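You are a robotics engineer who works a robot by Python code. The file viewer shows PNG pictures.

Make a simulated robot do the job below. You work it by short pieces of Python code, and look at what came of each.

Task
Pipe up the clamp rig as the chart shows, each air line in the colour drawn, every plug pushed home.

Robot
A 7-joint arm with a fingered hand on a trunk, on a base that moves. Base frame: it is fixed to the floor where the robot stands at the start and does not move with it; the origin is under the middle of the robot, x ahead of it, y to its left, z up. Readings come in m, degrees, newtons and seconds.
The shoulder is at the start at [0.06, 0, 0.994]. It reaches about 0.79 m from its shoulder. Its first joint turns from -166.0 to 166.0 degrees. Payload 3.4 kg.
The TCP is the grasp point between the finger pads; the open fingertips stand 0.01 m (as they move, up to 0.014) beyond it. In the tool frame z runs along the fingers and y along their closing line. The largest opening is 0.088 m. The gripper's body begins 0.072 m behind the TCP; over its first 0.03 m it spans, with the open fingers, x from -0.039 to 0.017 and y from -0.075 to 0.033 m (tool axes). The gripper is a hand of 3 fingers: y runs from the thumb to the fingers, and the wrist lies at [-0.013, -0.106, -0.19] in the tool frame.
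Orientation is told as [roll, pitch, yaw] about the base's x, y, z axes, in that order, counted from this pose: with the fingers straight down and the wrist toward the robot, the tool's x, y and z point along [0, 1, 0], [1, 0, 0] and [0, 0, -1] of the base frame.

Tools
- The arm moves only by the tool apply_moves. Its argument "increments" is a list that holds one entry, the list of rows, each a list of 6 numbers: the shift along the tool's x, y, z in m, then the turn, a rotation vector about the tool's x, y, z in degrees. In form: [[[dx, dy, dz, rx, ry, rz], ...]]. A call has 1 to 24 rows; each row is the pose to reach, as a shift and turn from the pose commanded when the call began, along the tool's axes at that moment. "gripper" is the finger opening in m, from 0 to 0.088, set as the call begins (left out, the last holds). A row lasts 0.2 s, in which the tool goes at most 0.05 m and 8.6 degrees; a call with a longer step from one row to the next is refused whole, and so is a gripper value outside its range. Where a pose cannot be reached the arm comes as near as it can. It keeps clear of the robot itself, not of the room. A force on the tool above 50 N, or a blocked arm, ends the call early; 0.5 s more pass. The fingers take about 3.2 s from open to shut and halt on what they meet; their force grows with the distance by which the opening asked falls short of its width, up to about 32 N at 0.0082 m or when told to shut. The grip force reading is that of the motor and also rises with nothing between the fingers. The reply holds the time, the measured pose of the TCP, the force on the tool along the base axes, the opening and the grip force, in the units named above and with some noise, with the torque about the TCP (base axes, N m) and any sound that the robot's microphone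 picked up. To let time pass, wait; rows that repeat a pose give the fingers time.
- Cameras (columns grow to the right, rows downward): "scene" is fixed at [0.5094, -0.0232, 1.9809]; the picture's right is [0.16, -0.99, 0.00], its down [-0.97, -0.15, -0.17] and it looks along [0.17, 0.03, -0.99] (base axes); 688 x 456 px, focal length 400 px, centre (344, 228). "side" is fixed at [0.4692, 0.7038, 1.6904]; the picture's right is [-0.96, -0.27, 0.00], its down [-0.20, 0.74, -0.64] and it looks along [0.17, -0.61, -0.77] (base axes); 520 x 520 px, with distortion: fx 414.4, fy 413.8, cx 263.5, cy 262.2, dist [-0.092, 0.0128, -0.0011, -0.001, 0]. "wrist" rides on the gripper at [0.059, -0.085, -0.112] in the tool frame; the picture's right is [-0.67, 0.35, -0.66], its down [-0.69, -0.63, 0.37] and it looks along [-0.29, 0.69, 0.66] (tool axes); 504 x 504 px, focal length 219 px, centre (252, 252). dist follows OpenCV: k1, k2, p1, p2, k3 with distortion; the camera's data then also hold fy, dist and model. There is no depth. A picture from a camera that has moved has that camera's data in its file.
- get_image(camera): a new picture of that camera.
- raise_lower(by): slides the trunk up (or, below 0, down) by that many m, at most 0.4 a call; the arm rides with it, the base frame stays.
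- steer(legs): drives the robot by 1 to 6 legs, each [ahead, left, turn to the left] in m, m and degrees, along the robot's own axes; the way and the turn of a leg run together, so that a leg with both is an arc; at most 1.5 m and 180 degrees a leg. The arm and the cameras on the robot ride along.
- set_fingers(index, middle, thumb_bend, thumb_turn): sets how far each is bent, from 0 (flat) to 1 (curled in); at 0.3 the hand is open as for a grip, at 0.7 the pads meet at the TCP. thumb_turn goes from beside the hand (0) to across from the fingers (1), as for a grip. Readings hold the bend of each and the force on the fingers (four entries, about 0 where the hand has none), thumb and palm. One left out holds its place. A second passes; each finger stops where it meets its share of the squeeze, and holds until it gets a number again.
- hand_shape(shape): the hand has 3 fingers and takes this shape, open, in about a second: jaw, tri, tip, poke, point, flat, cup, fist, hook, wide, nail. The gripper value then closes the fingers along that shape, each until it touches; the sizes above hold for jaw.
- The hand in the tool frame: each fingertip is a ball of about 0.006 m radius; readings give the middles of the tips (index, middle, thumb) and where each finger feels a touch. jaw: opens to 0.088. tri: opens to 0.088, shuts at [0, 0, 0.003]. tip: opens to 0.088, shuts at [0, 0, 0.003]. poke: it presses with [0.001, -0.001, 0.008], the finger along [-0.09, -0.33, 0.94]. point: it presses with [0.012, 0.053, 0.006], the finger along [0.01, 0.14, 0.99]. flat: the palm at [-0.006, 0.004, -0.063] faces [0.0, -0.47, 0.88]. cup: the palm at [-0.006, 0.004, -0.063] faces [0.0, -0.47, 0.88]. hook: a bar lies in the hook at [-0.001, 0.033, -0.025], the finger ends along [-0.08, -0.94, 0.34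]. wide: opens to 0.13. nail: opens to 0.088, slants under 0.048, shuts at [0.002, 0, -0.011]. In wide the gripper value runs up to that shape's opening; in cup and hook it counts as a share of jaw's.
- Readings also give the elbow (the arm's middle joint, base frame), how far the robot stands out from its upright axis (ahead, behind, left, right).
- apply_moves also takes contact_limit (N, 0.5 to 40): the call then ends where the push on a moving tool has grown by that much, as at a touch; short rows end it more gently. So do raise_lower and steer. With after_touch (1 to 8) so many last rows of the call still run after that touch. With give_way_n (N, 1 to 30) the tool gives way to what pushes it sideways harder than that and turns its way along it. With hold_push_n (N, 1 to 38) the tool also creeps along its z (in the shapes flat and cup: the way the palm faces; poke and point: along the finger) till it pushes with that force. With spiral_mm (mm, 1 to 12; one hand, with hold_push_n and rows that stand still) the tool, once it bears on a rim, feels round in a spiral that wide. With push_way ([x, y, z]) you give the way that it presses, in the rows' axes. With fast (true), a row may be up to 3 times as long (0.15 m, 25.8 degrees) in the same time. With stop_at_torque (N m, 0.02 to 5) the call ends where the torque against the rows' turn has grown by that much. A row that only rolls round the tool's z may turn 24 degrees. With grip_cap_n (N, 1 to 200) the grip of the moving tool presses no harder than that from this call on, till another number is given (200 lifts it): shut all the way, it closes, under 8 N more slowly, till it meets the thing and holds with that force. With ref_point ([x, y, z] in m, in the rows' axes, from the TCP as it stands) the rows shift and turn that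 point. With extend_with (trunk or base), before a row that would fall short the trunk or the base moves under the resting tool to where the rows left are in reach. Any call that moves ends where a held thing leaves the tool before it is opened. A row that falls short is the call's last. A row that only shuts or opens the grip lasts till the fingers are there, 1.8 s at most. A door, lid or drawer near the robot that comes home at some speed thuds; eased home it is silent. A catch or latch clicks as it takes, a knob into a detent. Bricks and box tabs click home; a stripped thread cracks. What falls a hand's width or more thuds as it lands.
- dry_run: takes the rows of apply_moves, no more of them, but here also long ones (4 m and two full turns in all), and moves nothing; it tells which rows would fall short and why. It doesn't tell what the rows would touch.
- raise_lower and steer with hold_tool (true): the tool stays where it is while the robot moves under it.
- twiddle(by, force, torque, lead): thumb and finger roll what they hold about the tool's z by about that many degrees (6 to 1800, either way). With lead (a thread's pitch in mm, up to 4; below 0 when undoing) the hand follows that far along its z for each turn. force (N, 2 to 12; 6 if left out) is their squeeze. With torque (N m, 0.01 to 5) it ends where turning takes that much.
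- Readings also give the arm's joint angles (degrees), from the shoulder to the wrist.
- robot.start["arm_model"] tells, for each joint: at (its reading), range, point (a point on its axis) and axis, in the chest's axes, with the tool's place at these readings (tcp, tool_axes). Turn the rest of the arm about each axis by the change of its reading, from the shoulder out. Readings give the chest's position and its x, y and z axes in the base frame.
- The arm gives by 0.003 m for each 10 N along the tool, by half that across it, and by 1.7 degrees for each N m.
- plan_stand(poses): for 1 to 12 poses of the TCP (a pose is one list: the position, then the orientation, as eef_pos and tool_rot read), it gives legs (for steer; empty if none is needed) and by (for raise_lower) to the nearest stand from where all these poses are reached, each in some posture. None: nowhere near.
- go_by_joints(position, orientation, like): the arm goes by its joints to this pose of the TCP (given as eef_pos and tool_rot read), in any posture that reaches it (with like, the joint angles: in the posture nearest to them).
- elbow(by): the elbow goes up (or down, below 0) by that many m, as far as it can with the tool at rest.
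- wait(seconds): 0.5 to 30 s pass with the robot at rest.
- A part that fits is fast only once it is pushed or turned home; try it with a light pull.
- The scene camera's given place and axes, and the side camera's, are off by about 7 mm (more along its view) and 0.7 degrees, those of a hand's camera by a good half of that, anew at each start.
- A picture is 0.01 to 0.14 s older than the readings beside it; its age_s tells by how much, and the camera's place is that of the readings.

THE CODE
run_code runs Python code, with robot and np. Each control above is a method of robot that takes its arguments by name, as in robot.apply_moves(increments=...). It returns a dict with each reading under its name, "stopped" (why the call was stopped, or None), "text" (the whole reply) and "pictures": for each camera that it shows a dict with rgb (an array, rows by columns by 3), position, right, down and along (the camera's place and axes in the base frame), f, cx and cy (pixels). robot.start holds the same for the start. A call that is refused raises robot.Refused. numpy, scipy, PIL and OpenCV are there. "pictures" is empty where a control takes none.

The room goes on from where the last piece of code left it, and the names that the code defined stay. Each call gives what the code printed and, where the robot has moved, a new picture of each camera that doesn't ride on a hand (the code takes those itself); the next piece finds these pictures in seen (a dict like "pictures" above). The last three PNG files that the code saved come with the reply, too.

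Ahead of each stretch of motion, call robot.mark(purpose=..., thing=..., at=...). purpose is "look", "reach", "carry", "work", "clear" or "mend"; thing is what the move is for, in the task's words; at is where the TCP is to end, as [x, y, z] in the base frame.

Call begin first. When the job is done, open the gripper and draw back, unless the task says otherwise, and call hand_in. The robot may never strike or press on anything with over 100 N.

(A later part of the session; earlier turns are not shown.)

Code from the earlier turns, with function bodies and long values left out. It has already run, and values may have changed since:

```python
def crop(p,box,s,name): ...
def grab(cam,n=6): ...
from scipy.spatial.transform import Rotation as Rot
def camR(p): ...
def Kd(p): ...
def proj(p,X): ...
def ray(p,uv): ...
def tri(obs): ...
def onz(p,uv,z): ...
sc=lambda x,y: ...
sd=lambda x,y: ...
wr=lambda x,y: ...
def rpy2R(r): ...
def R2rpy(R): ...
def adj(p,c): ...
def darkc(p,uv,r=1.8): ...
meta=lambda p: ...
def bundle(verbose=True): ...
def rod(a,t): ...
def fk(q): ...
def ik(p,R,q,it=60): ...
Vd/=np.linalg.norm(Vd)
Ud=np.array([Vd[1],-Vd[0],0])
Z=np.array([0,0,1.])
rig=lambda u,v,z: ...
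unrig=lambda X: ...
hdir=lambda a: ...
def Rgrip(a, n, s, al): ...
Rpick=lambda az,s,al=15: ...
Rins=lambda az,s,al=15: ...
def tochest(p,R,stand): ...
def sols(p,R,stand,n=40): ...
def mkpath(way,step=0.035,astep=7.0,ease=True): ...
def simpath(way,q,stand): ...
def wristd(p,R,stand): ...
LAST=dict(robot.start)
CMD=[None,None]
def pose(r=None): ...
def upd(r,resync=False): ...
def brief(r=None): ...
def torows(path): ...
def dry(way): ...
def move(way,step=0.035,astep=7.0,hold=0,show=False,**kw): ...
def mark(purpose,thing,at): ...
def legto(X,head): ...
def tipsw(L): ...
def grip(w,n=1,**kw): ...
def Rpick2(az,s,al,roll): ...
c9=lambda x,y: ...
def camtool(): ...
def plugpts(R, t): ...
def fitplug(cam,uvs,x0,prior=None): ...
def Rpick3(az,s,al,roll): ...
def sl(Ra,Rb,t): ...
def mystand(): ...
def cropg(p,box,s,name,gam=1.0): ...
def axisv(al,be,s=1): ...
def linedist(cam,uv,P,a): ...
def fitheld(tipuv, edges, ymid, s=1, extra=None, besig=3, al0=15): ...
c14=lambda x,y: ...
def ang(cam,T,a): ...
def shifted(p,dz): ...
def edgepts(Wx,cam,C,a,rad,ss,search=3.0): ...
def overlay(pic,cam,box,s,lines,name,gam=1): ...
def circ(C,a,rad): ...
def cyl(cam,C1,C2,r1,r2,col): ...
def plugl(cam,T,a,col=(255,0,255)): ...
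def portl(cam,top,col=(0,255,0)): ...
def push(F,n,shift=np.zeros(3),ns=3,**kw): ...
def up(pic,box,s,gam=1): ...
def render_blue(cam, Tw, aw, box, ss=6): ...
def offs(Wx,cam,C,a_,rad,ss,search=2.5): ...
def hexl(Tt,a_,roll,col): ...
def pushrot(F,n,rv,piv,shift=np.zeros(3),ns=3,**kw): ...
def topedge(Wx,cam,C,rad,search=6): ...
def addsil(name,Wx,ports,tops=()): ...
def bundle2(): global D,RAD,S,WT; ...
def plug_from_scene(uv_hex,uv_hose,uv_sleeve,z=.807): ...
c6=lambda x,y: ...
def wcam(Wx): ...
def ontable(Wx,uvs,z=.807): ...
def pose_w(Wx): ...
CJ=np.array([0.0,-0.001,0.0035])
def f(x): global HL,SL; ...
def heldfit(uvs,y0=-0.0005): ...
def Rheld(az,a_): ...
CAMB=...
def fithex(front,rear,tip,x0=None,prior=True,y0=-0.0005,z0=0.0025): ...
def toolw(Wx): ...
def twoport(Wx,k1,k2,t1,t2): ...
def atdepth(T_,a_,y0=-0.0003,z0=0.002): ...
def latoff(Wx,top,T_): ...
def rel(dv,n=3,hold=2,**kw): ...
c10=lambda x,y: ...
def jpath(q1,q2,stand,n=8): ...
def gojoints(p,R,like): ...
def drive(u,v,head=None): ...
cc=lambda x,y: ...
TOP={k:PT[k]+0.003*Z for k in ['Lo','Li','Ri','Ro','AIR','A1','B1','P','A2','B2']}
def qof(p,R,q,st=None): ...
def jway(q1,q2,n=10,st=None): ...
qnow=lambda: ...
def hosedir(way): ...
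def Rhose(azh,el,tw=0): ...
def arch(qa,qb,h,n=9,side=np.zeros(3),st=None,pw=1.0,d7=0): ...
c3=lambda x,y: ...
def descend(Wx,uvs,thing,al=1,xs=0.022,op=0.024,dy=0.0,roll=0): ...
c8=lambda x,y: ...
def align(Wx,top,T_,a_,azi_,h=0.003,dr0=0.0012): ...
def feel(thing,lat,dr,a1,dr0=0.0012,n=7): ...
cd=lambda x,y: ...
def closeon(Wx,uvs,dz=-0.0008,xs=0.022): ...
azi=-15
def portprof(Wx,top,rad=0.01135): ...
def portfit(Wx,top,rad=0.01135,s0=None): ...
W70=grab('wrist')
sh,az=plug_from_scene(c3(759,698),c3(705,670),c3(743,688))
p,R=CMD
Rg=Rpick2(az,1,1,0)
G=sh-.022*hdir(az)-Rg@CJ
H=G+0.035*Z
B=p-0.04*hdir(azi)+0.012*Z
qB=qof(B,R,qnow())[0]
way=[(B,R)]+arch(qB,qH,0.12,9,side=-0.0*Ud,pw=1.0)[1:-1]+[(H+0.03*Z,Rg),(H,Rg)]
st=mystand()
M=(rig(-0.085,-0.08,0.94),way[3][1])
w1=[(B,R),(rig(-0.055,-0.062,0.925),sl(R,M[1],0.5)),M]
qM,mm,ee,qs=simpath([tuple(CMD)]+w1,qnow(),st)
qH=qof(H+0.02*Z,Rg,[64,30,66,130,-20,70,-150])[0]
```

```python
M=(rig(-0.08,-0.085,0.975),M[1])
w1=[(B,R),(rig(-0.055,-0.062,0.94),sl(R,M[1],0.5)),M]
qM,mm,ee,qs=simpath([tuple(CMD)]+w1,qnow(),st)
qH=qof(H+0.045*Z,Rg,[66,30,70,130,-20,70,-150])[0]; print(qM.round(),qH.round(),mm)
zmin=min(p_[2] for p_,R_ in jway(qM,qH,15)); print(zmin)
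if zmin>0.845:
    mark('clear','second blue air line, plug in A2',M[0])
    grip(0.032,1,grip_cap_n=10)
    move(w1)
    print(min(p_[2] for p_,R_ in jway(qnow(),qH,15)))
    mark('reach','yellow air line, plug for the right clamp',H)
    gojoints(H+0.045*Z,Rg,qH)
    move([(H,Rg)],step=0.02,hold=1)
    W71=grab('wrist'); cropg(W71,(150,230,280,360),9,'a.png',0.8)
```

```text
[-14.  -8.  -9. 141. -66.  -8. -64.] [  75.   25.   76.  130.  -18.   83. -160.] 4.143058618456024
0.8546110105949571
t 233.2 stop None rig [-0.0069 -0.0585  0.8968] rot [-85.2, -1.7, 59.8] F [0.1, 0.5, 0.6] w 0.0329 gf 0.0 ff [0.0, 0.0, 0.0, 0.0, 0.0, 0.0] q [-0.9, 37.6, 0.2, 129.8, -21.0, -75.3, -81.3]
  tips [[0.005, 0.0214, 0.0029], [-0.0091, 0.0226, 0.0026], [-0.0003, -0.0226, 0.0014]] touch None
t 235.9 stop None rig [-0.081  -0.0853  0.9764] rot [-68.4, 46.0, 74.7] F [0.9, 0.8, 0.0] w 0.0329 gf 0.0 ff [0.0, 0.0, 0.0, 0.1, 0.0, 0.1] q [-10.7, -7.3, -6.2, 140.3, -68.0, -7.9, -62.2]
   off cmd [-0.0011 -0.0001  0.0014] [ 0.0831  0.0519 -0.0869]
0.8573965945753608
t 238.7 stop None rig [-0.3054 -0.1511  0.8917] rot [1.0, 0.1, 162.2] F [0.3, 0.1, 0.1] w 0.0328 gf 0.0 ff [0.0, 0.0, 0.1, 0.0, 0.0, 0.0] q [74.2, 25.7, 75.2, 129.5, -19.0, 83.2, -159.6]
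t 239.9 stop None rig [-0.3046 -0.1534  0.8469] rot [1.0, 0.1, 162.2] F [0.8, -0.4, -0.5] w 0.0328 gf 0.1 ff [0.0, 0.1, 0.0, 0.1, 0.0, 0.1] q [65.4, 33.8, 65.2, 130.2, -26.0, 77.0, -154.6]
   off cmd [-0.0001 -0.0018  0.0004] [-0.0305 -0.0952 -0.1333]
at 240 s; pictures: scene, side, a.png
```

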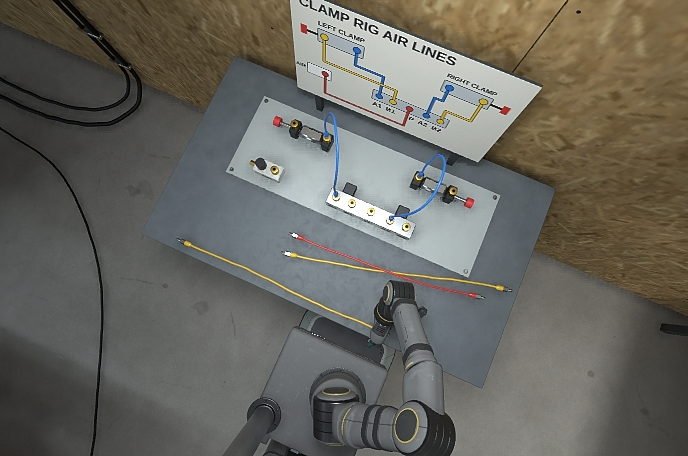

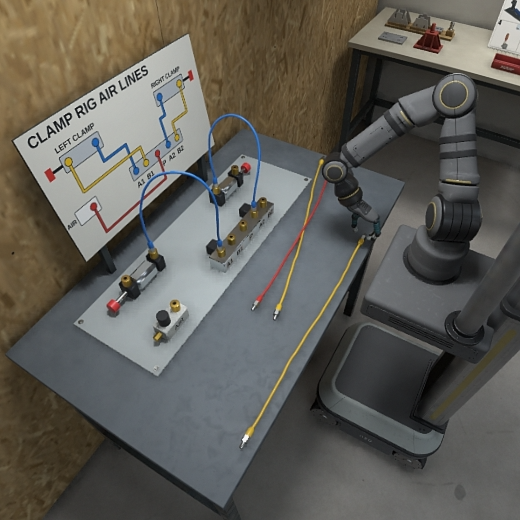

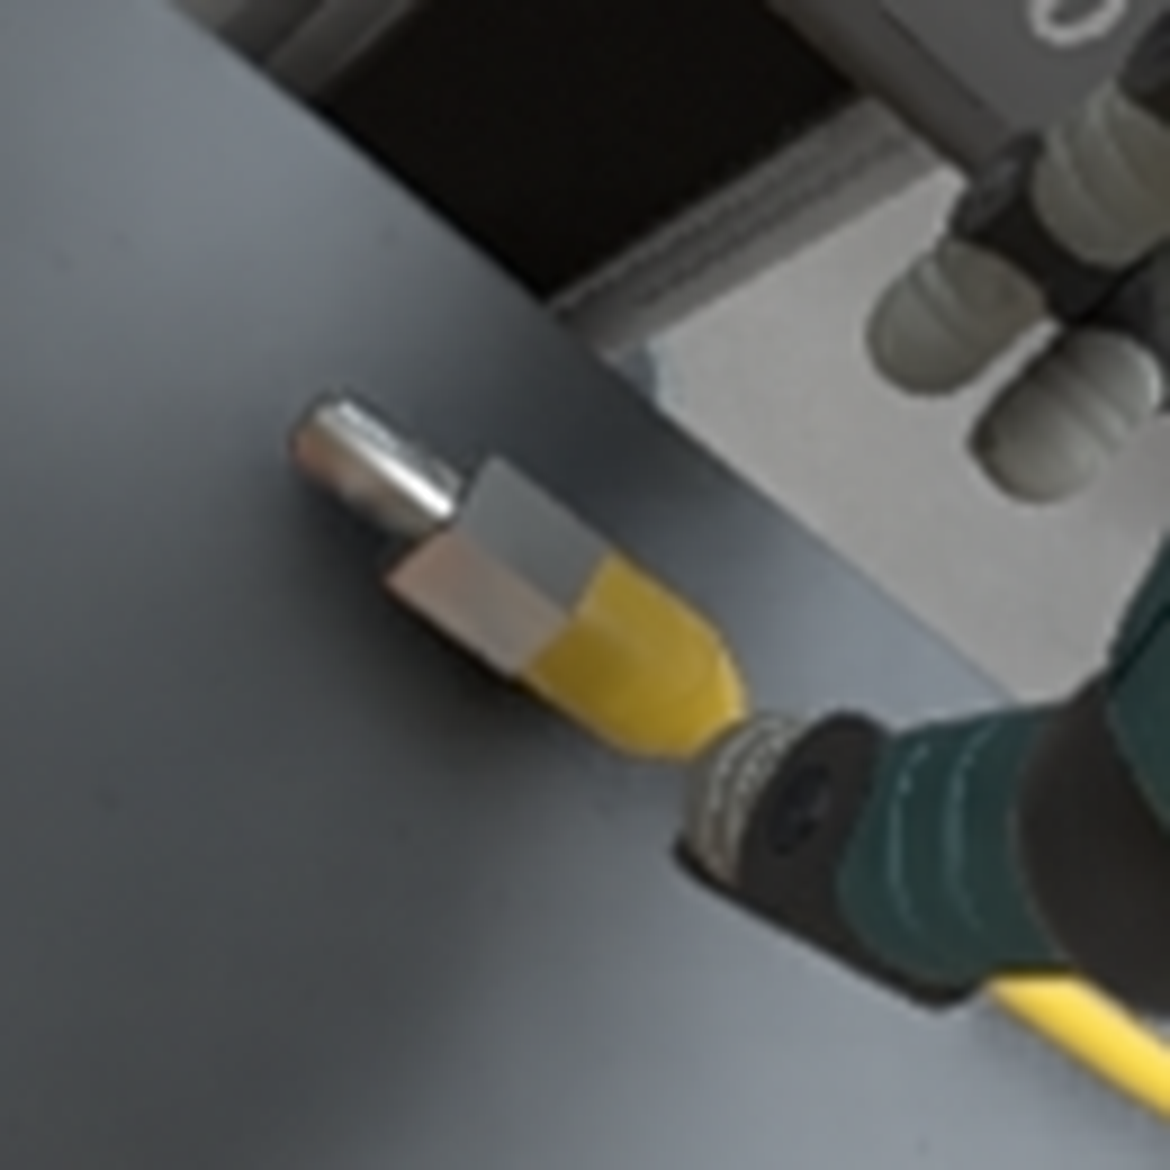

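```python
sh,az=descend(W71,[cc(381,580),cc(453,526),cc(496,454),cc(508,678),cc(573,617),cc(616,547),cc(310,418)],'yellow air line, plug for the right clamp',op=0.026,dy=-0.0005,xs=0.0225)
W72=grab('wrist'); cropg(W72,(170,230,300,360),9,'a.png',0.8)
p,R=toolw(W72); print(R.T@(sh-p))
```

```text
shoulder [ 0.4055 -0.1563  0.807 ] axis [-0.2598 -0.9657 -0.0002] eul [-178.5749    0.0123 -105.06  ] rms 0.8155015561607939
rig [-0.3087 -0.1736  0.807 ] az -90.38481626017837
cmd-meas [ 0.0007  0.0009 -0.0014]
t 241.4 stop None rig [-0.3085 -0.1523  0.8099] rot [1.2, -0.1, 164.9] F [-0.1, 0.2, 3.3] w 0.0237 gf 0.0 ff [0.8, 2.0, 0.1, 0.0, 0.6, 0.1] q [58.9, 40.1, 58.4, 130.6, -32.5, 72.7, -151.7]
   off cmd [ 0.0002 -0.0013 -0.0016] [-0.1671  0.1486 -0.0398]
t 242.5 stop None rig [-0.3088 -0.1526  0.8096] rot [1.1, 0.0, 165.0] F [-0.4, -0.7, 3.0] w 0.0264 gf 0.0 ff [0.0, 1.9, 0.0, 0.0, 1.5, 0.0] q [59.1, 39.9, 58.4, 130.9, -32.6, 72.4, -151.8]
  meanF [-0.62, 0.0, 2.52] touch [None, [-0.0104, 0.0168, 0.01], [0.0031, -0.0228, 0.0097]] | []
[ 0.0219 -0.0022  0.0053]
at 243 s; pictures: scene, side, a.png
```

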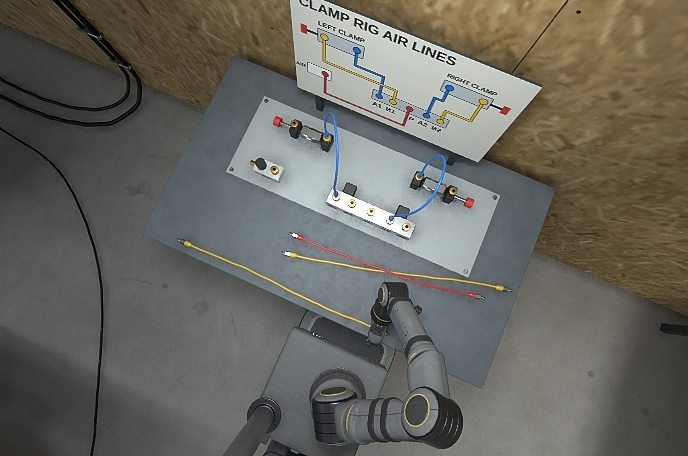

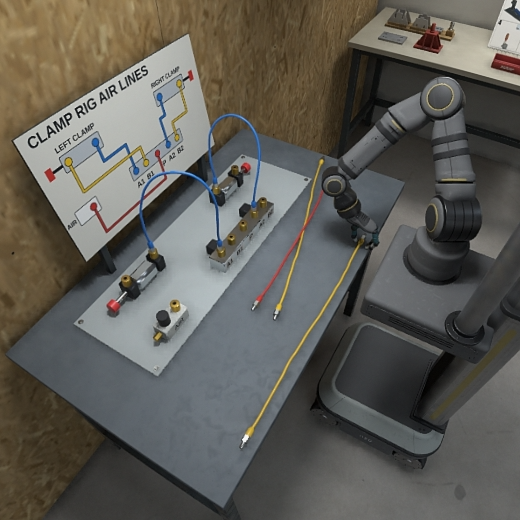

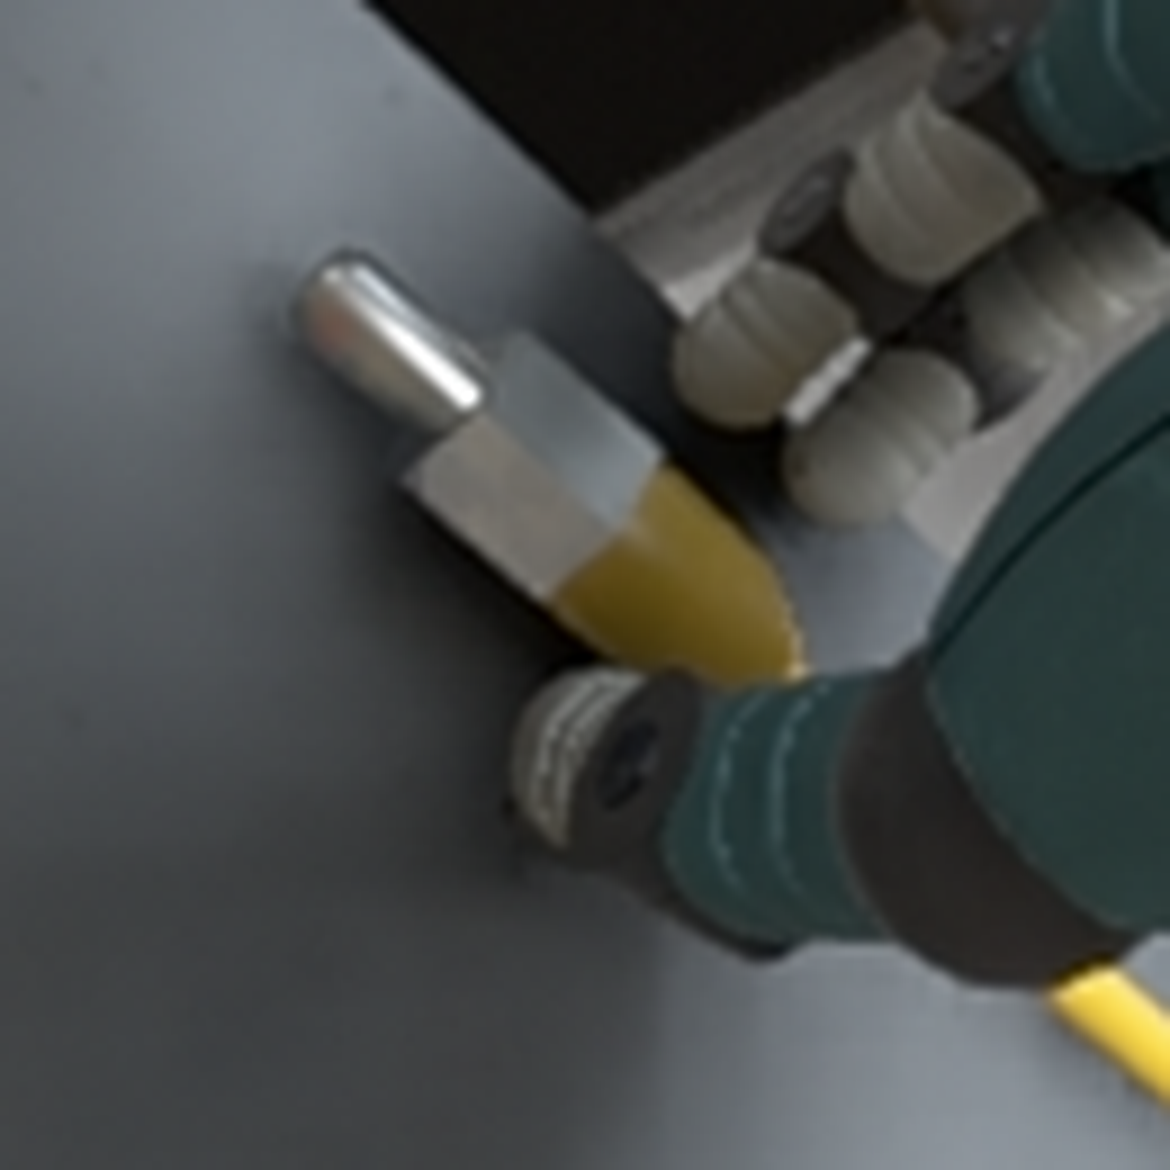

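```python
top=TOP['Ro']
if closeon(W72,[c9(402,482),c9(479,412),c9(527,333),c9(542,604),c9(618,533),c9(668,453),c9(322,275)],dz=-0.0003):
    mark('carry','yellow air line, plug for the right clamp',top+0.05*Z)
    p,R=CMD; move([(p+0.008*Z,R),(p+0.02*Z+0.008*Ud,R)],step=0.006)
    W73=grab('wrist'); cropg(W73,(170,230,300,360),9,'a.png',0.8); print(LAST['fingertips'],LAST.get('touch'))
Sx=grab('scene'); Dx=grab('side'); crop(Sx,(370,140,490,250),9,'b.png'); crop(Dx,(190,100,310,230),8,'c.png')
```

```text
shoulder [ 0.4039 -0.1561  0.8072] axis [-0.2546 -0.967  -0.0067] eul [ 177.7068    0.3853 -104.749 ] rms 0.9190109012815972
rig [-0.3102 -0.1738  0.8072] az -90.07374614096231
shoulder in tool [ 0.0221 -0.0007  0.0051] [ 0.9998 -0.0033  0.0199]
t 244.3 stop None rig [-0.3082 -0.1527  0.81  ] rot [1.1, 0.1, 165.0] F [1.6, -1.1, 5.0] w 0.0062 gf 9.5 ff [7.9, 2.7, 0.1, 0.1, 15.3, 0.1] q [59.2, 39.8, 58.5, 130.8, -32.5, 72.4, -151.8]
  meanF [1.46, -0.95, 4.44] []
[[0.0048, 0.0091, 0.003], [-0.0095, 0.0078, 0.0031], [0.0005, -0.0144, 0.0029]] [[0.0047, 0.0065, 0.003], [-0.0073, 0.0041, 0.0026], [0.0014, -0.0128, 0.0061]]
t 245.8 stop None rig [-0.3003 -0.1511  0.8285] rot [1.0, -0.1, 165.0] F [-0.5, -0.1, -0.1] w 0.0057 gf 10.5 ff [7.7, 3.5, 0.0, 0.0, 10.9, 0.0] q [60.6, 37.6, 61.3, 129.2, -29.8, 75.7, -153.5]
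   off cmd [ 0.0003  0.0015 -0.0015] [0.0259 0.0966 0.06  ]
[[0.0048, 0.0091, 0.003], [-0.0095, 0.0078, 0.0031], [-0.0013, -0.0134, 0.0035]] [[0.0055, 0.0054, 0.0033], [-0.0086, 0.0037, 0.0032], [-0.0003, -0.0101, 0.0037]]
at 246 s; pictures: scene, side, a.png, b.png, c.png
```

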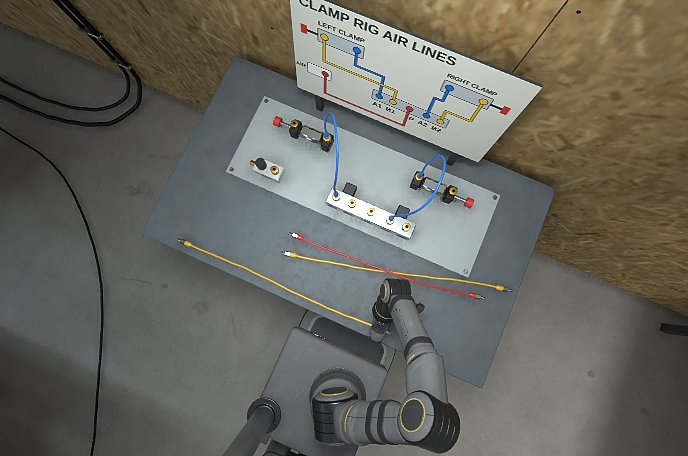

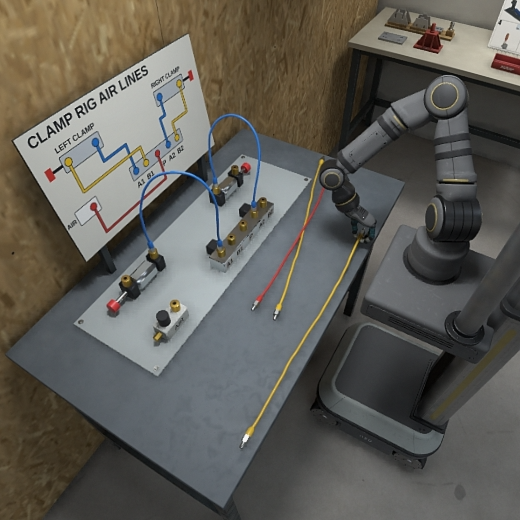

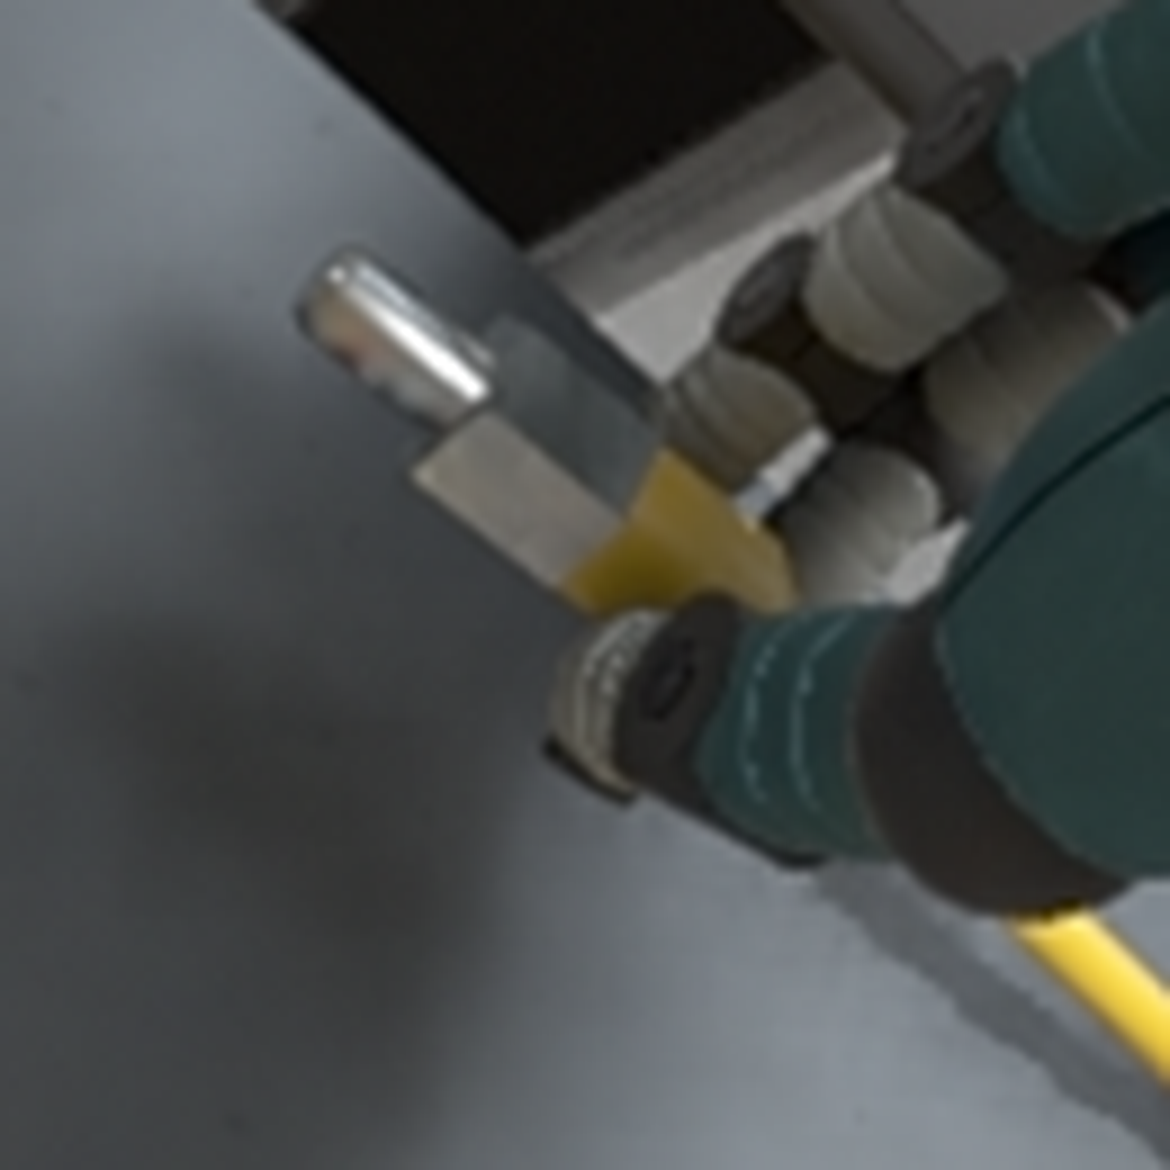

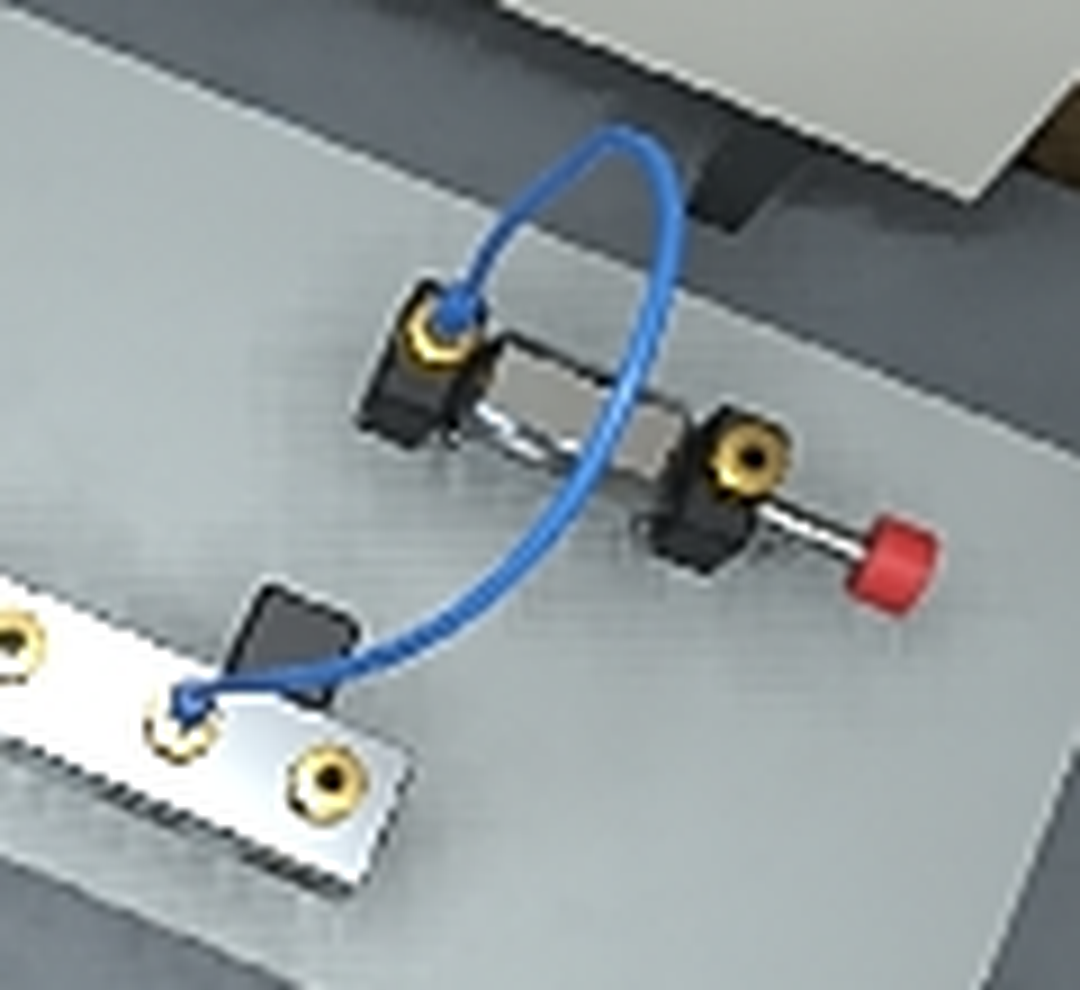

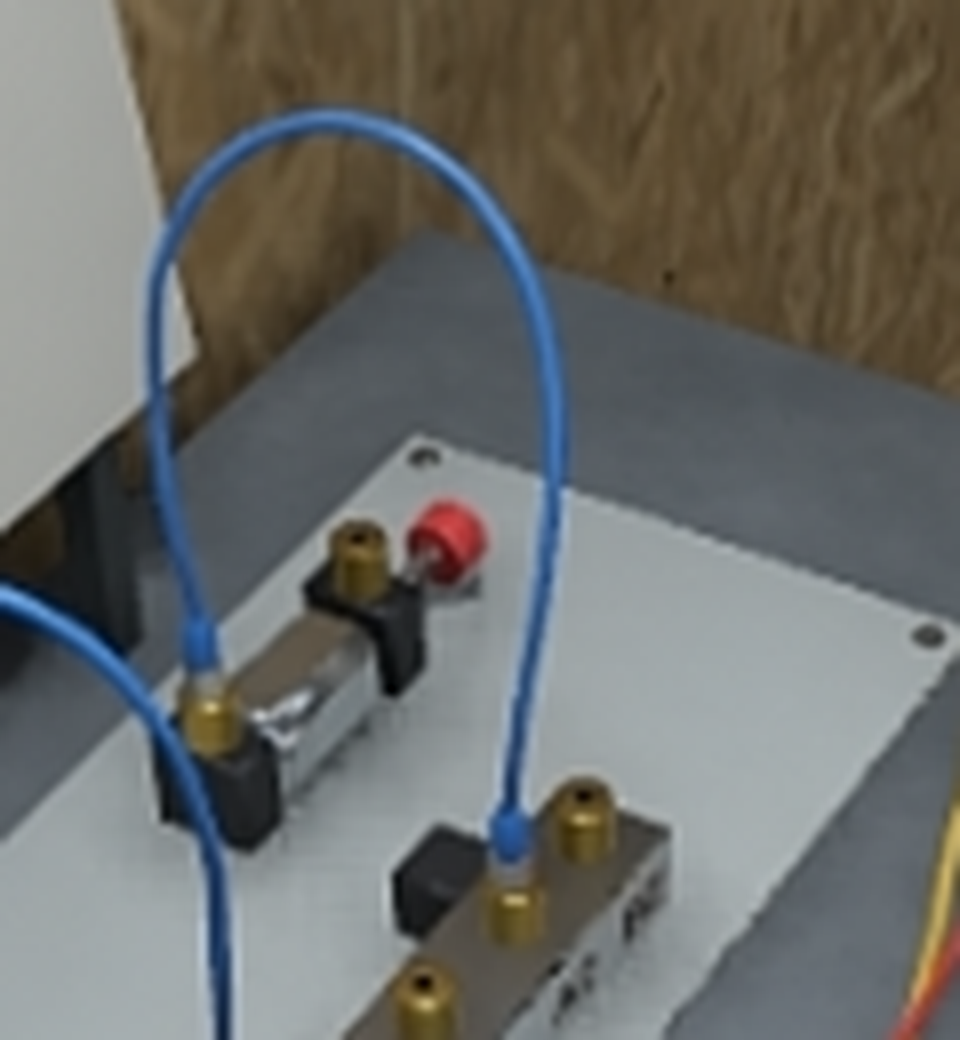

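```python
azi=-12
a=axisv(3,-4); T=np.array([0.036,-0.002,0.003])
Ri_=Rheld(azi,a); Gi=top+0.012*Z-Ri_@T; st=mystand()
CMD[0]=pose_w(W73); p,R=CMD
P2=Gi+0.04*Z-0.012*Ud-0.012*Vd
M=(rig(-0.20,-0.33,0.90),Rhose(85,0)); M0=(rig(-0.26,-0.23,0.87),sl(R,M[1],0.5))
qM=simpath([tuple(CMD),M0,M],qnow(),st)[0]
q2,e=qof(P2,Ri_,[55,55,50,95,-30,-50,-100]); print(qM.round(),q2.round())
way=[M0,M]+arch(qM,q2,0.14,8,side=0.0*Vd,pw=1.0)[1:-1]+[(P2,Ri_),(Gi,Ri_)]
hosedir(way)
q,mm,ee,qs=simpath([tuple(CMD)]+way,qnow(),st); print(qs.round(),mm,ee); print(dry(way)['text'])
```

```text
[  70.   55.   65.   87.  -47.  108. -172.] [ 56.  62.  50.  90. -75. -36. -68.]
[-0.26 -0.23  0.87] hose az 87.0 el -0.0 camz 0.973
[-0.2  -0.33  0.9 ] hose az 85.0 el -0.0 camz 1.002
[-0.134 -0.34   0.923] hose az 75.0 el -12.0 camz 1.066
[-0.065 -0.344  0.953] hose az 63.0 el -10.0 camz 1.099
[ 0.    -0.339  0.98 ] hose az 56.0 el 4.0 camz 1.094
[ 0.057 -0.321  0.996] hose az 55.0 el 25.0 camz 1.06
[ 0.101 -0.291  0.996] hose az 57.0 el 49.0 camz 1.006
[ 0.126 -0.25   0.984] hose az 58.0 el 72.0 camz 0.946
[ 0.129 -0.203  0.964] hose az -65.0 el 85.0 camz 0.882
[ 0.141 -0.191  0.924] hose az -65.0 el 85.0 camz 0.842
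[[  65.   36.   62.  125.  -30.   80. -159.]
 [  68.   36.   61.  119.  -31.   85. -164.]
 [  68.   38.   58.  111.  -33.   90. -169.]
 [  69.   44.   58.  101.  -37.   97. -172.]
 [  70.   53.   63.   91.  -45.  105. -172.]
 [  69.   53.   63.   87.  -46.  106. -172.]
 [  70.   52.   64.   88.  -47.  102. -170.]
 [  70.   50.   65.   89.  -48.   99. -167.]
 [  70.   49.   66.   90.  -49.   95. -164.]
 [  71.   47.   67.   92.  -50.   91. -160.]
 [  71.   46.   67.   93.  -51.   87. -157.]
 [  71.   45.   68.   94.  -52.   83. -154.]
 [  72.   44.   69.   94.  -53.   79. -151.]
 [  72.   43.   69.   95.  -54.   75. -148.]
 [  72.   42.   69.   95.  -55.   71. -145.]
 [  72.   41.   69.   96.  -57.   67. -141.]
 [  72.   41.   70.   96.  -58.   63. -138.]
 [  72.   41.   70.   96.  -59.   58. -135.]
 [  72.   41.   70.   96.  -60.   54. -132.]
 [  72.   41.   70.   96.  -62.   49. -127.]
 [  72.   42.   70.   96.  -63.   45. -124.]
 [  72.   42.   70.   95.  -63.   41. -121.]
 [  71.   43.   69.   95.  -64.   36. -118.]
 [  70.   44.   68.   95.  -66.   31. -114.]
 [  70.   45.   67.   95.  -67.   26. -110.]
 [  69.   46.   67.   94.  -68.   22. -108.]
 [  68.   48.   66.   94.  -68.   18. -105.]
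 [  67.   49.   65.   93.  -69.   12. -101.]
 [  65.   48.   62.   93.  -70.    6.  -97.]
 [  65.   51.   63.   93.  -69.    3.  -96.]
 [  65.   54.   64.   92.  -68.    0.  -96.]
 [  65.   57.   64.   92.  -68.   -3.  -95.]
 [  65.   60.   65.   92.  -68.   -7.  -95.]
 [  66.   65.   68.   92.  -71.   -8.  -94.]
 [  68.   72.   72.   92.  -79.   -8.  -89.]
 [  68.   76.   74.   92.  -87.   -9.  -82.]
 [  68.   79.   74.   91.  -91.  -14.  -76.]
 [  66.   81.   72.   90.  -94.  -18.  -73.]
 [  62.   86.   70.   85.  -94.  -20.  -76.]] 0.0 0.00017685572669457074
every row is in reach
fingertips at the last pose, as now bent (base frame): [[0.846, -0.279, 0.919], [0.845, -0.28, 0.933], [0.835, -0.298, 0.923]]
at 246 s; pictures: scene, side
```

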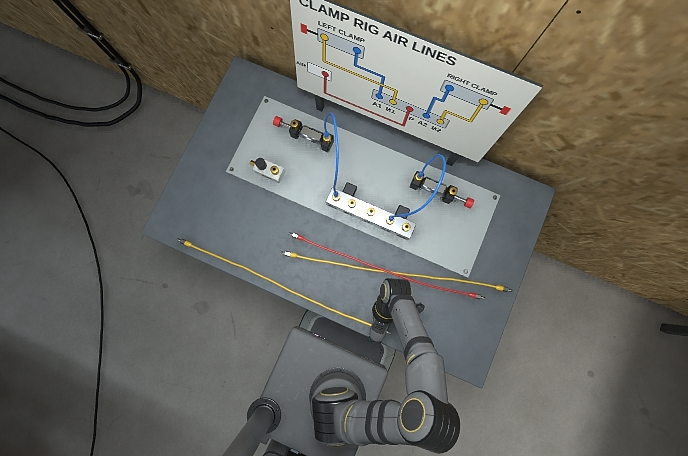

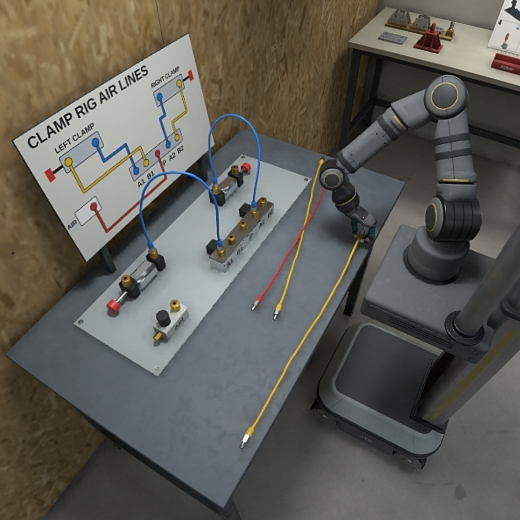

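```python
q2,e=qof(P2,Ri_,[45,55,40,90,-60,-40,-80]); print(q2.round())
way=arch(qnow(),q2,0.12,10,side=-0.12*Vd-0.02*Ud,pw=1.0,d7=-30)[1:-1]+[(P2,Ri_),(Gi,Ri_)]
hosedir(way)
q,mm,ee,qs=simpath([tuple(CMD)]+way,qnow(),st); print(qs.round(),mm,ee); print(dry(way)['text'])
```

```text
[ 50.  56.  41.  90. -70. -42. -65.]
[-0.24  -0.196  0.849] hose az 88.0 el -10.0 camz 0.986
[-0.177 -0.238  0.875] hose az 83.0 el -14.0 camz 1.026
[-0.116 -0.274  0.904] hose az 77.0 el -11.0 camz 1.048
[-0.057 -0.298  0.931] hose az 72.0 el -2.0 camz 1.051
[-0.003 -0.308  0.952] hose az 69.0 el 11.0 camz 1.037
[ 0.044 -0.302  0.966] hose az 69.0 el 29.0 camz 1.009
[ 0.083 -0.281  0.972] hose az 71.0 el 49.0 camz 0.968
[ 0.112 -0.246  0.971] hose az 72.0 el 72.0 camz 0.925
[ 0.129 -0.203  0.964] hose az -65.0 el 85.0 camz 0.882
[ 0.141 -0.191  0.924] hose az -65.0 el 85.0 camz 0.842
[[  64.   33.   63.  130.  -32.   71. -153.]
 [  66.   28.   65.  131.  -34.   67. -153.]
 [  68.   25.   66.  131.  -37.   62. -152.]
 [  71.   21.   67.  130.  -39.   57. -152.]
 [  73.   19.   67.  129.  -42.   51. -151.]
 [  75.   18.   66.  127.  -44.   44. -150.]
 [  75.   19.   64.  125.  -47.   38. -148.]
 [  76.   20.   63.  122.  -48.   32. -146.]
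 [  75.   22.   60.  120.  -51.   26. -142.]
 [  74.   25.   58.  117.  -52.   20. -139.]
 [  72.   27.   55.  114.  -53.   14. -135.]
 [  70.   29.   53.  112.  -53.    8. -132.]
 [  68.   33.   52.  109.  -52.    3. -130.]
 [  66.   36.   51.  107.  -50.   -3. -128.]
 [  68.   41.   55.  105.  -50.   -5. -127.]
 [  68.   46.   57.  103.  -49.   -8. -125.]
 [  70.   53.   61.  100.  -51.   -9. -124.]
 [  71.   61.   66.   98.  -54.   -8. -122.]
 [  71.   69.   71.   97.  -56.   -8. -120.]
 [  72.   80.   78.   95.  -62.   -4. -119.]
 [  72.   93.   86.   93.  -67.    1. -120.]
 [  70.  106.   95.   91.  -68.    8. -124.]
 [  65.  118.  101.   85.  -68.   11. -136.]] 0.0 0.00019721598690465055
every row is in reach
fingertips at the last pose, as now bent (base frame): [[0.846, -0.279, 0.919], [0.845, -0.28, 0.933], [0.835, -0.298, 0.923]]
at 246 s; pictures: scene, side
```

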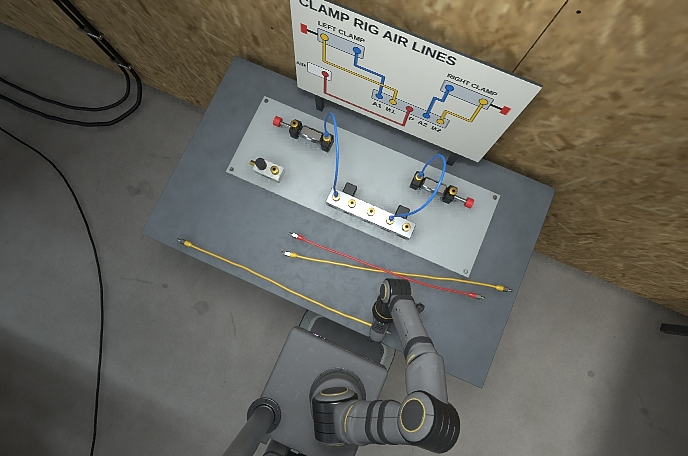

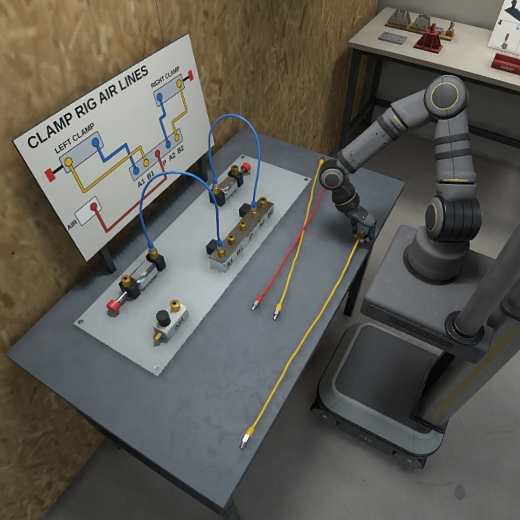

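```python
def arch2(qa,qb,pts,d5=0,d6=0,d7=0,st=None):
    # wrist joints run from qa to qb (plus bumps); the first four joints put the TCP on the given points
    c,hd=st or mystand(); Rc=rod(Z,np.radians(hd)); out=[]; n=len(pts)+1
    for k,X in enumerate(pts):
        t=(k+1)/n; q=qa+(qb-qa)*t; q[4:]+=np.array([d5,d6,d7])*np.sin(np.pi*t); tgt=Rc.T@(X-c)
        for i in range(8):
            p_,R_,ps,ax=fk(q); J=np.cross(ax,p_-ps).T[:,:4]; q[:4]+=np.degrees(np.linalg.pinv(J)@(tgt-p_))
        p_,R_,ps,ax=fk(q); out.append((c+Rc@p_,Rc@R_))
    return out
def rotlen(way): return sum(np.degrees(Rot.from_matrix(way[i][1].T@way[i+1][1]).magnitude()) for i in range(len(way)-1))
pts=[rig(*x) for x in [(-0.25,-0.21,0.865),(-0.18,-0.27,0.90),(-0.10,-0.31,0.935),(-0.01,-0.31,0.96),(0.075,-0.27,0.972)]]
res=[]
for d5 in (-20,0,20,40):
  for d6 in (0,-15,-30):
    for d7 in (-40,-20,0):
        way=arch2(qnow(),q2,pts,d5,d6,d7)+[(P2,Ri_),(Gi,Ri_)]
        q,mm,ee,qs=simpath([tuple(CMD)]+way,qnow(),st); res.append((q[1],mm,abs(np.diff(qs,axis=0)).max(),rotlen([tuple(CMD)]+way),d5,d6,d7))
for r_ in sorted(res): print(np.round(r_))
```

```text
[ 68.   0.  24. 198. -20. -30.   0.]
[ 69.   0.  23. 189.   0. -30.   0.]
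[ 72.   0.  18. 209. -20. -30. -20.]
[ 75.   0.  37. 187.  20. -30.   0.]
[ 75.   0.  24. 195.   0. -30. -20.]
[ 77.   0.  17. 224. -20. -30. -40.]
[ 81.   2.  33. 195.  40. -30.   0.]
[ 83.   0.  21. 207.   0. -30. -40.]
[ 86.   0.  20. 187.  20. -30. -20.]
[112.   2.  15. 183.  20. -15. -40.]
[113.   2.  12. 198.   0. -15. -40.]
[113.   0.  13. 218. -20. -15. -40.]
[115.   0.  15. 187.  40. -30. -40.]
[115.   3.  18. 177.  40. -15. -20.]
[115.   3.  15. 178.  20. -15. -20.]
[115.   2.  12. 188.   0. -15. -20.]
[115.   0.  12. 204. -20. -15. -20.]
[115.   3.  17. 167.  40.   0. -40.]
[116.   2.  11. 215. -20.   0. -40.]
[116.   2.  14. 175.  20.   0. -40.]
[117.   1.  21. 171.  40.   0. -20.]
[117.   1.  12. 192.   0.   0. -40.]
[117.   1.  21. 186.  40. -15.   0.]
[117.   0.  12. 195. -20. -15.   0.]
[117.   1.  20. 180.  20. -15.   0.]
[117.   1.  17. 183.   0. -15.   0.]
[118.   0.  12. 202. -20.   0. -20.]
[118.   0.  19. 172.  20.   0. -20.]
[118.   0.  15. 193. -20.   0.   0.]
[118.   0.  15. 184.   0.   0. -20.]
[118.   0.  18. 194.  20. -30. -40.]
[118.   0.  23. 180.   0.   0.   0.]
[118.   0.  23. 181.  40.   0.   0.]
[118.   0.  25. 176.  20.   0.   0.]
[118.   0.  27. 176.  40. -15. -40.]
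[118.   0.  30. 187.  40. -30. -20.]
at 246 s; pictures: none, as the robot has not moved
```

```python
M=(rig(-0.19,-0.31,0.96),Rhose(72,0,-15)); M0=(rig(-0.255,-0.225,0.89),sl(R,M[1],0.5))
qM,mm,ee,qs=simpath([tuple(CMD),M0,M],qnow(),st); print(qs.round(),mm)
P3=rig(0.10,-0.25,0.985)
q2,e=qof(P3,Ri_,[42,45,25,95,-60,-45,-70]); print(q2.round())
jpath(qM,q2,st,7); hosedir(jway(qM,q2,7))
q,mm,ee,qs=simpath([(P3,Ri_),(Gi+0.03*Z-0.004*Ud-0.005*Vd,Ri_),(Gi,Ri_)],q2,st); print(qs.round())
print(unrig(Gi-0.028*Z+CAMB@Ri_.T).min(0),unrig(Gi-0.028*Z+CAMB@Ri_.T).max(0))
```

```text
[[  69.   32.   65.  126.  -28.   78. -159.]
 [  75.   29.   66.  121.  -26.   81. -164.]
 [  78.   29.   66.  114.  -25.   84. -167.]
 [  78.   30.   65.  105.  -26.   88. -169.]
 [  76.   33.   63.   95.  -27.   93. -169.]] 2.6465576565796027
[ 47.  46.  27.  93. -71. -53. -54.]
0.0 tcp [-0.19 -0.31  0.96] wrist [-0.136 -0.314  1.171] elbow [-0.435 -0.261  1.244]
0.17 tcp [-0.116 -0.354  0.929] wrist [-0.128 -0.319  1.143] elbow [-0.421 -0.266  1.236]
0.33 tcp [-0.044 -0.384  0.921] wrist [-0.121 -0.321  1.114] elbow [-0.407 -0.268  1.227]
0.5 tcp [ 0.02  -0.391  0.929] wrist [-0.115 -0.321  1.085] elbow [-0.393 -0.269  1.219]
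0.67 tcp [ 0.071 -0.368  0.947] wrist [-0.111 -0.32   1.056] elbow [-0.378 -0.268  1.21 ]
0.83 tcp [ 0.101 -0.319  0.967] wrist [-0.108 -0.318  1.028] elbow [-0.363 -0.266  1.201]
1.0 tcp [ 0.1   -0.25   0.985] wrist [-0.107 -0.315  1.   ] elbow [-0.348 -0.261  1.192]
[-0.19 -0.31  0.96] hose az 72.0 el 0.0 camz 1.084
[-0.116 -0.354  0.929] hose az 54.0 el -3.0 camz 1.07
[-0.044 -0.384  0.921] hose az 41.0 el 8.0 camz 1.04
[ 0.02  -0.391  0.929] hose az 37.0 el 27.0 camz 1.001
[ 0.071 -0.368  0.947] hose az 40.0 el 50.0 camz 0.962
[ 0.101 -0.319  0.967] hose az 45.0 el 72.0 camz 0.931
[ 0.1   -0.25   0.985] hose az -65.0 el 85.0 camz 0.903
[[ 43.  50.  28.  91. -67. -49. -59.]
 [ 40.  54.  29.  88. -64. -48. -62.]
 [ 38.  59.  28.  85. -63. -49. -66.]]
[-0.0196 -0.2732  0.8136] [ 0.0187 -0.2341  0.851 ]
at 246 s; pictures: none, as the robot has not moved
```

```python
mark('carry','yellow air line, plug for the right clamp',Gi)
r=move([M0,M],step=0.033,astep=6,grip_cap_n=14)
if not r['stopped'] and LAST['grip_width']>0.003:
    r=gojoints(P3,Ri_,q2)
    if not r['stopped'] and LAST['grip_width']>0.003:
        move([(Gi+0.03*Z-0.006*Ud-0.008*Vd,Ri_),(Gi,Ri_)],step=0.025,hold=1)
W74=grab('wrist'); cropg(W74,(170,215,300,345),9,'a.png',0.8); print(LAST['fingertips'],LAST.get('touch'))
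```

```text
t 248.8 stop None rig [-0.1875 -0.31    0.9604] rot [0.4, 14.9, 147.5] F [-0.5, 0.7, -0.9] w 0.0022 gf 9.6 ff [7.0, 3.5, 0.0, 0.1, 10.4, 0.1] q [74.7, 33.0, 61.5, 94.4, -26.5, 92.8, -169.3]
   off cmd [ 0.0024 -0.0006  0.0004] [-0.2718  0.2924  0.072 ]
[[0.0048, 0.0091, 0.003], [-0.0098, 0.0083, 0.0036], [-0.0022, -0.0126, 0.0036]] [[0.0043, 0.0051, 0.0033], [-0.008, 0.0048, 0.0039], [-0.0009, -0.0077, 0.0041]]
at 249 s; pictures: scene, side, a.png
```

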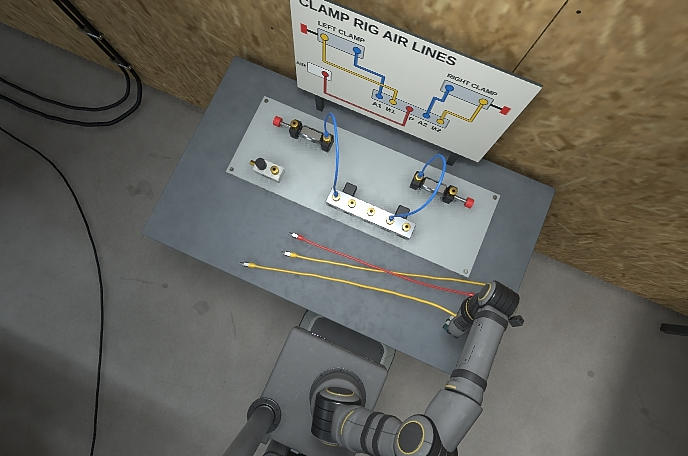

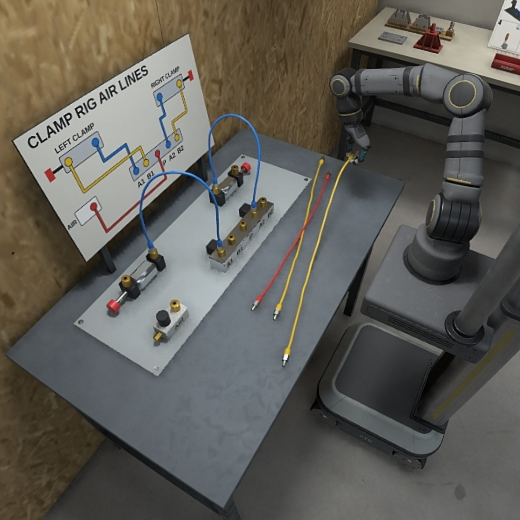

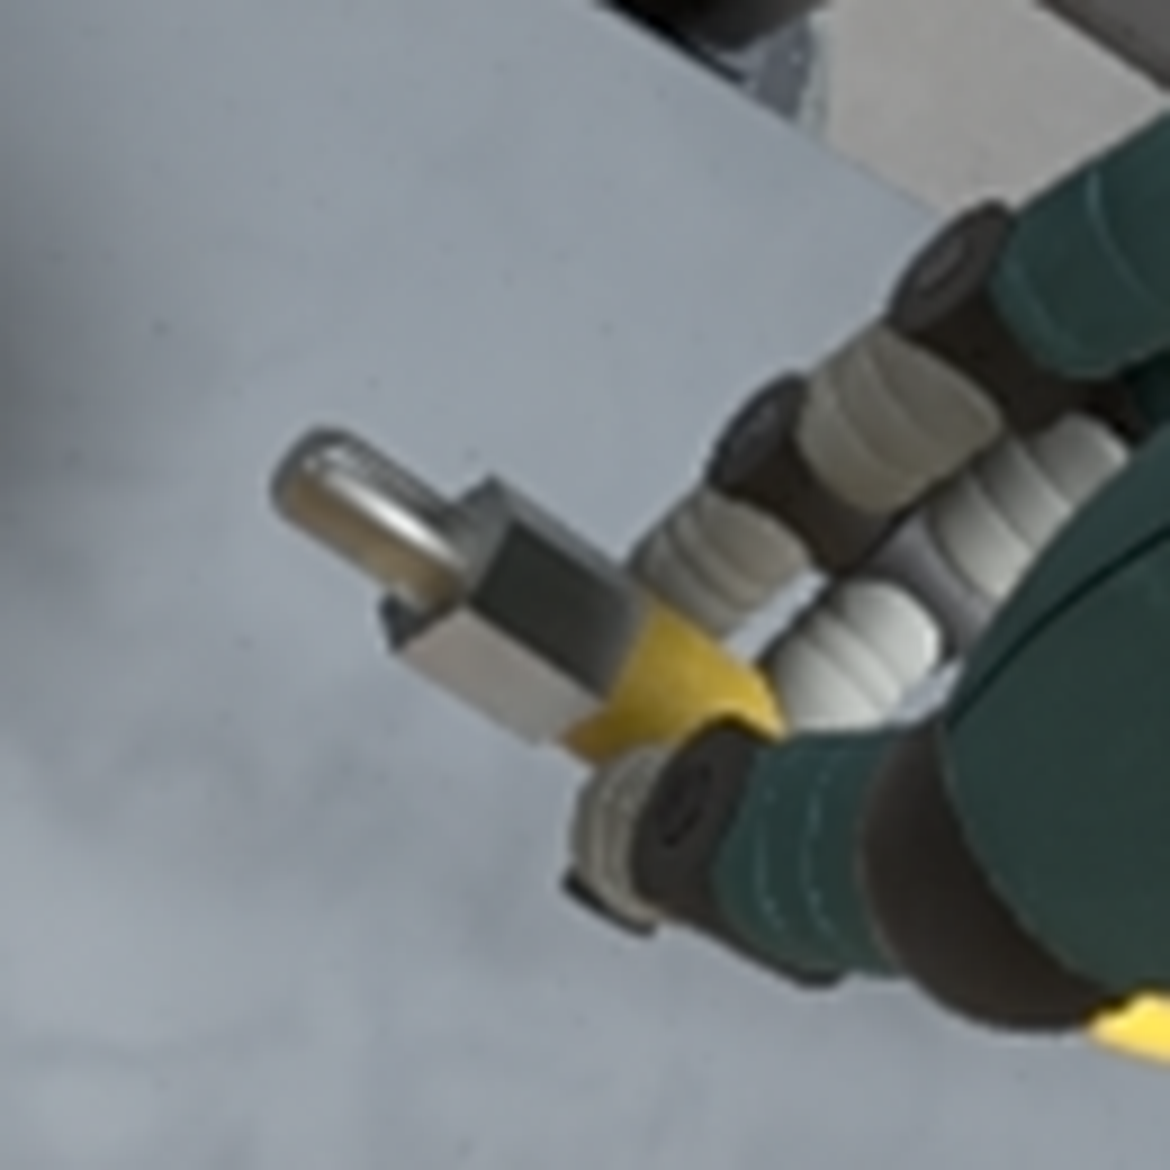

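```python
r=upd(robot.wait(seconds=1.0)); print(r['text'])
W75=grab('wrist'); cropg(W75,(170,215,300,345),9,'a.png',0.8)
fr={-60:c8(380,608),0:c8(393,652),60:c8(468,600),120:c8(515,518),180:c8(492,474)}; re={0:c8(530,745),60:c8(607,700),120:c8(648,605)}
T,a=fithex(fr,re,c8(295,457),prior=False); T=atdepth(T,a,-0.0013,0.004); print(T)
```

```text
clock: 250.4
eef_pos: [0.488, -0.3187, 0.9601]
tool_rot: [0.4, 14.9, 147.5]
contact_force: [0.1, 0.9, -0.9]
mean force: [0.19, 0.24, -0.53]
torque: [0.0, 0.01, 0.01]
grip_width: 0.0022
gripper_force: 10.4
shape: jaw
bend: [0.67, 0.67, 0.69, 1.0]
finger forces: [6.9, 3.6, 0.0, 0.1, 10.3, 0.0]
fingertips: [[0.0048, 0.0091, 0.003], [-0.0098, 0.0083, 0.0036], [-0.0022, -0.0126, 0.0036]]
touch: [[0.0039, 0.0051, 0.0031], [-0.0079, 0.0039, 0.0032], [-0.0009, -0.0082, 0.0037]]
joint angles: [74.8, 33.0, 61.5, 94.4, -26.5, 92.8, -169.3]
elbow: [0.2632, -0.2086, 1.243]
trunk travel left (down, up): [-0.507, 0.083]
robot x, y, heading: [0.178, -0.0387, -14.6]
stands out: [0.479, 0.271, 0.264, 0.288]
chest position: [0.1733, -0.0381, 1.034]
chest axes: [[0.9682, -0.25, 0.0003], [0.25, 0.9682, -0.0001], [-0.0003, 0.0001, 1.0]]
tip [ 0.0351 -0.0046  0.0062] at x=0 [0.     0.0018 0.0076] al -2.3 be -10.2 rms 1.02
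[ 0.0359 -0.0071  0.0024]
at 250 s; pictures: scene, side, a.png
```

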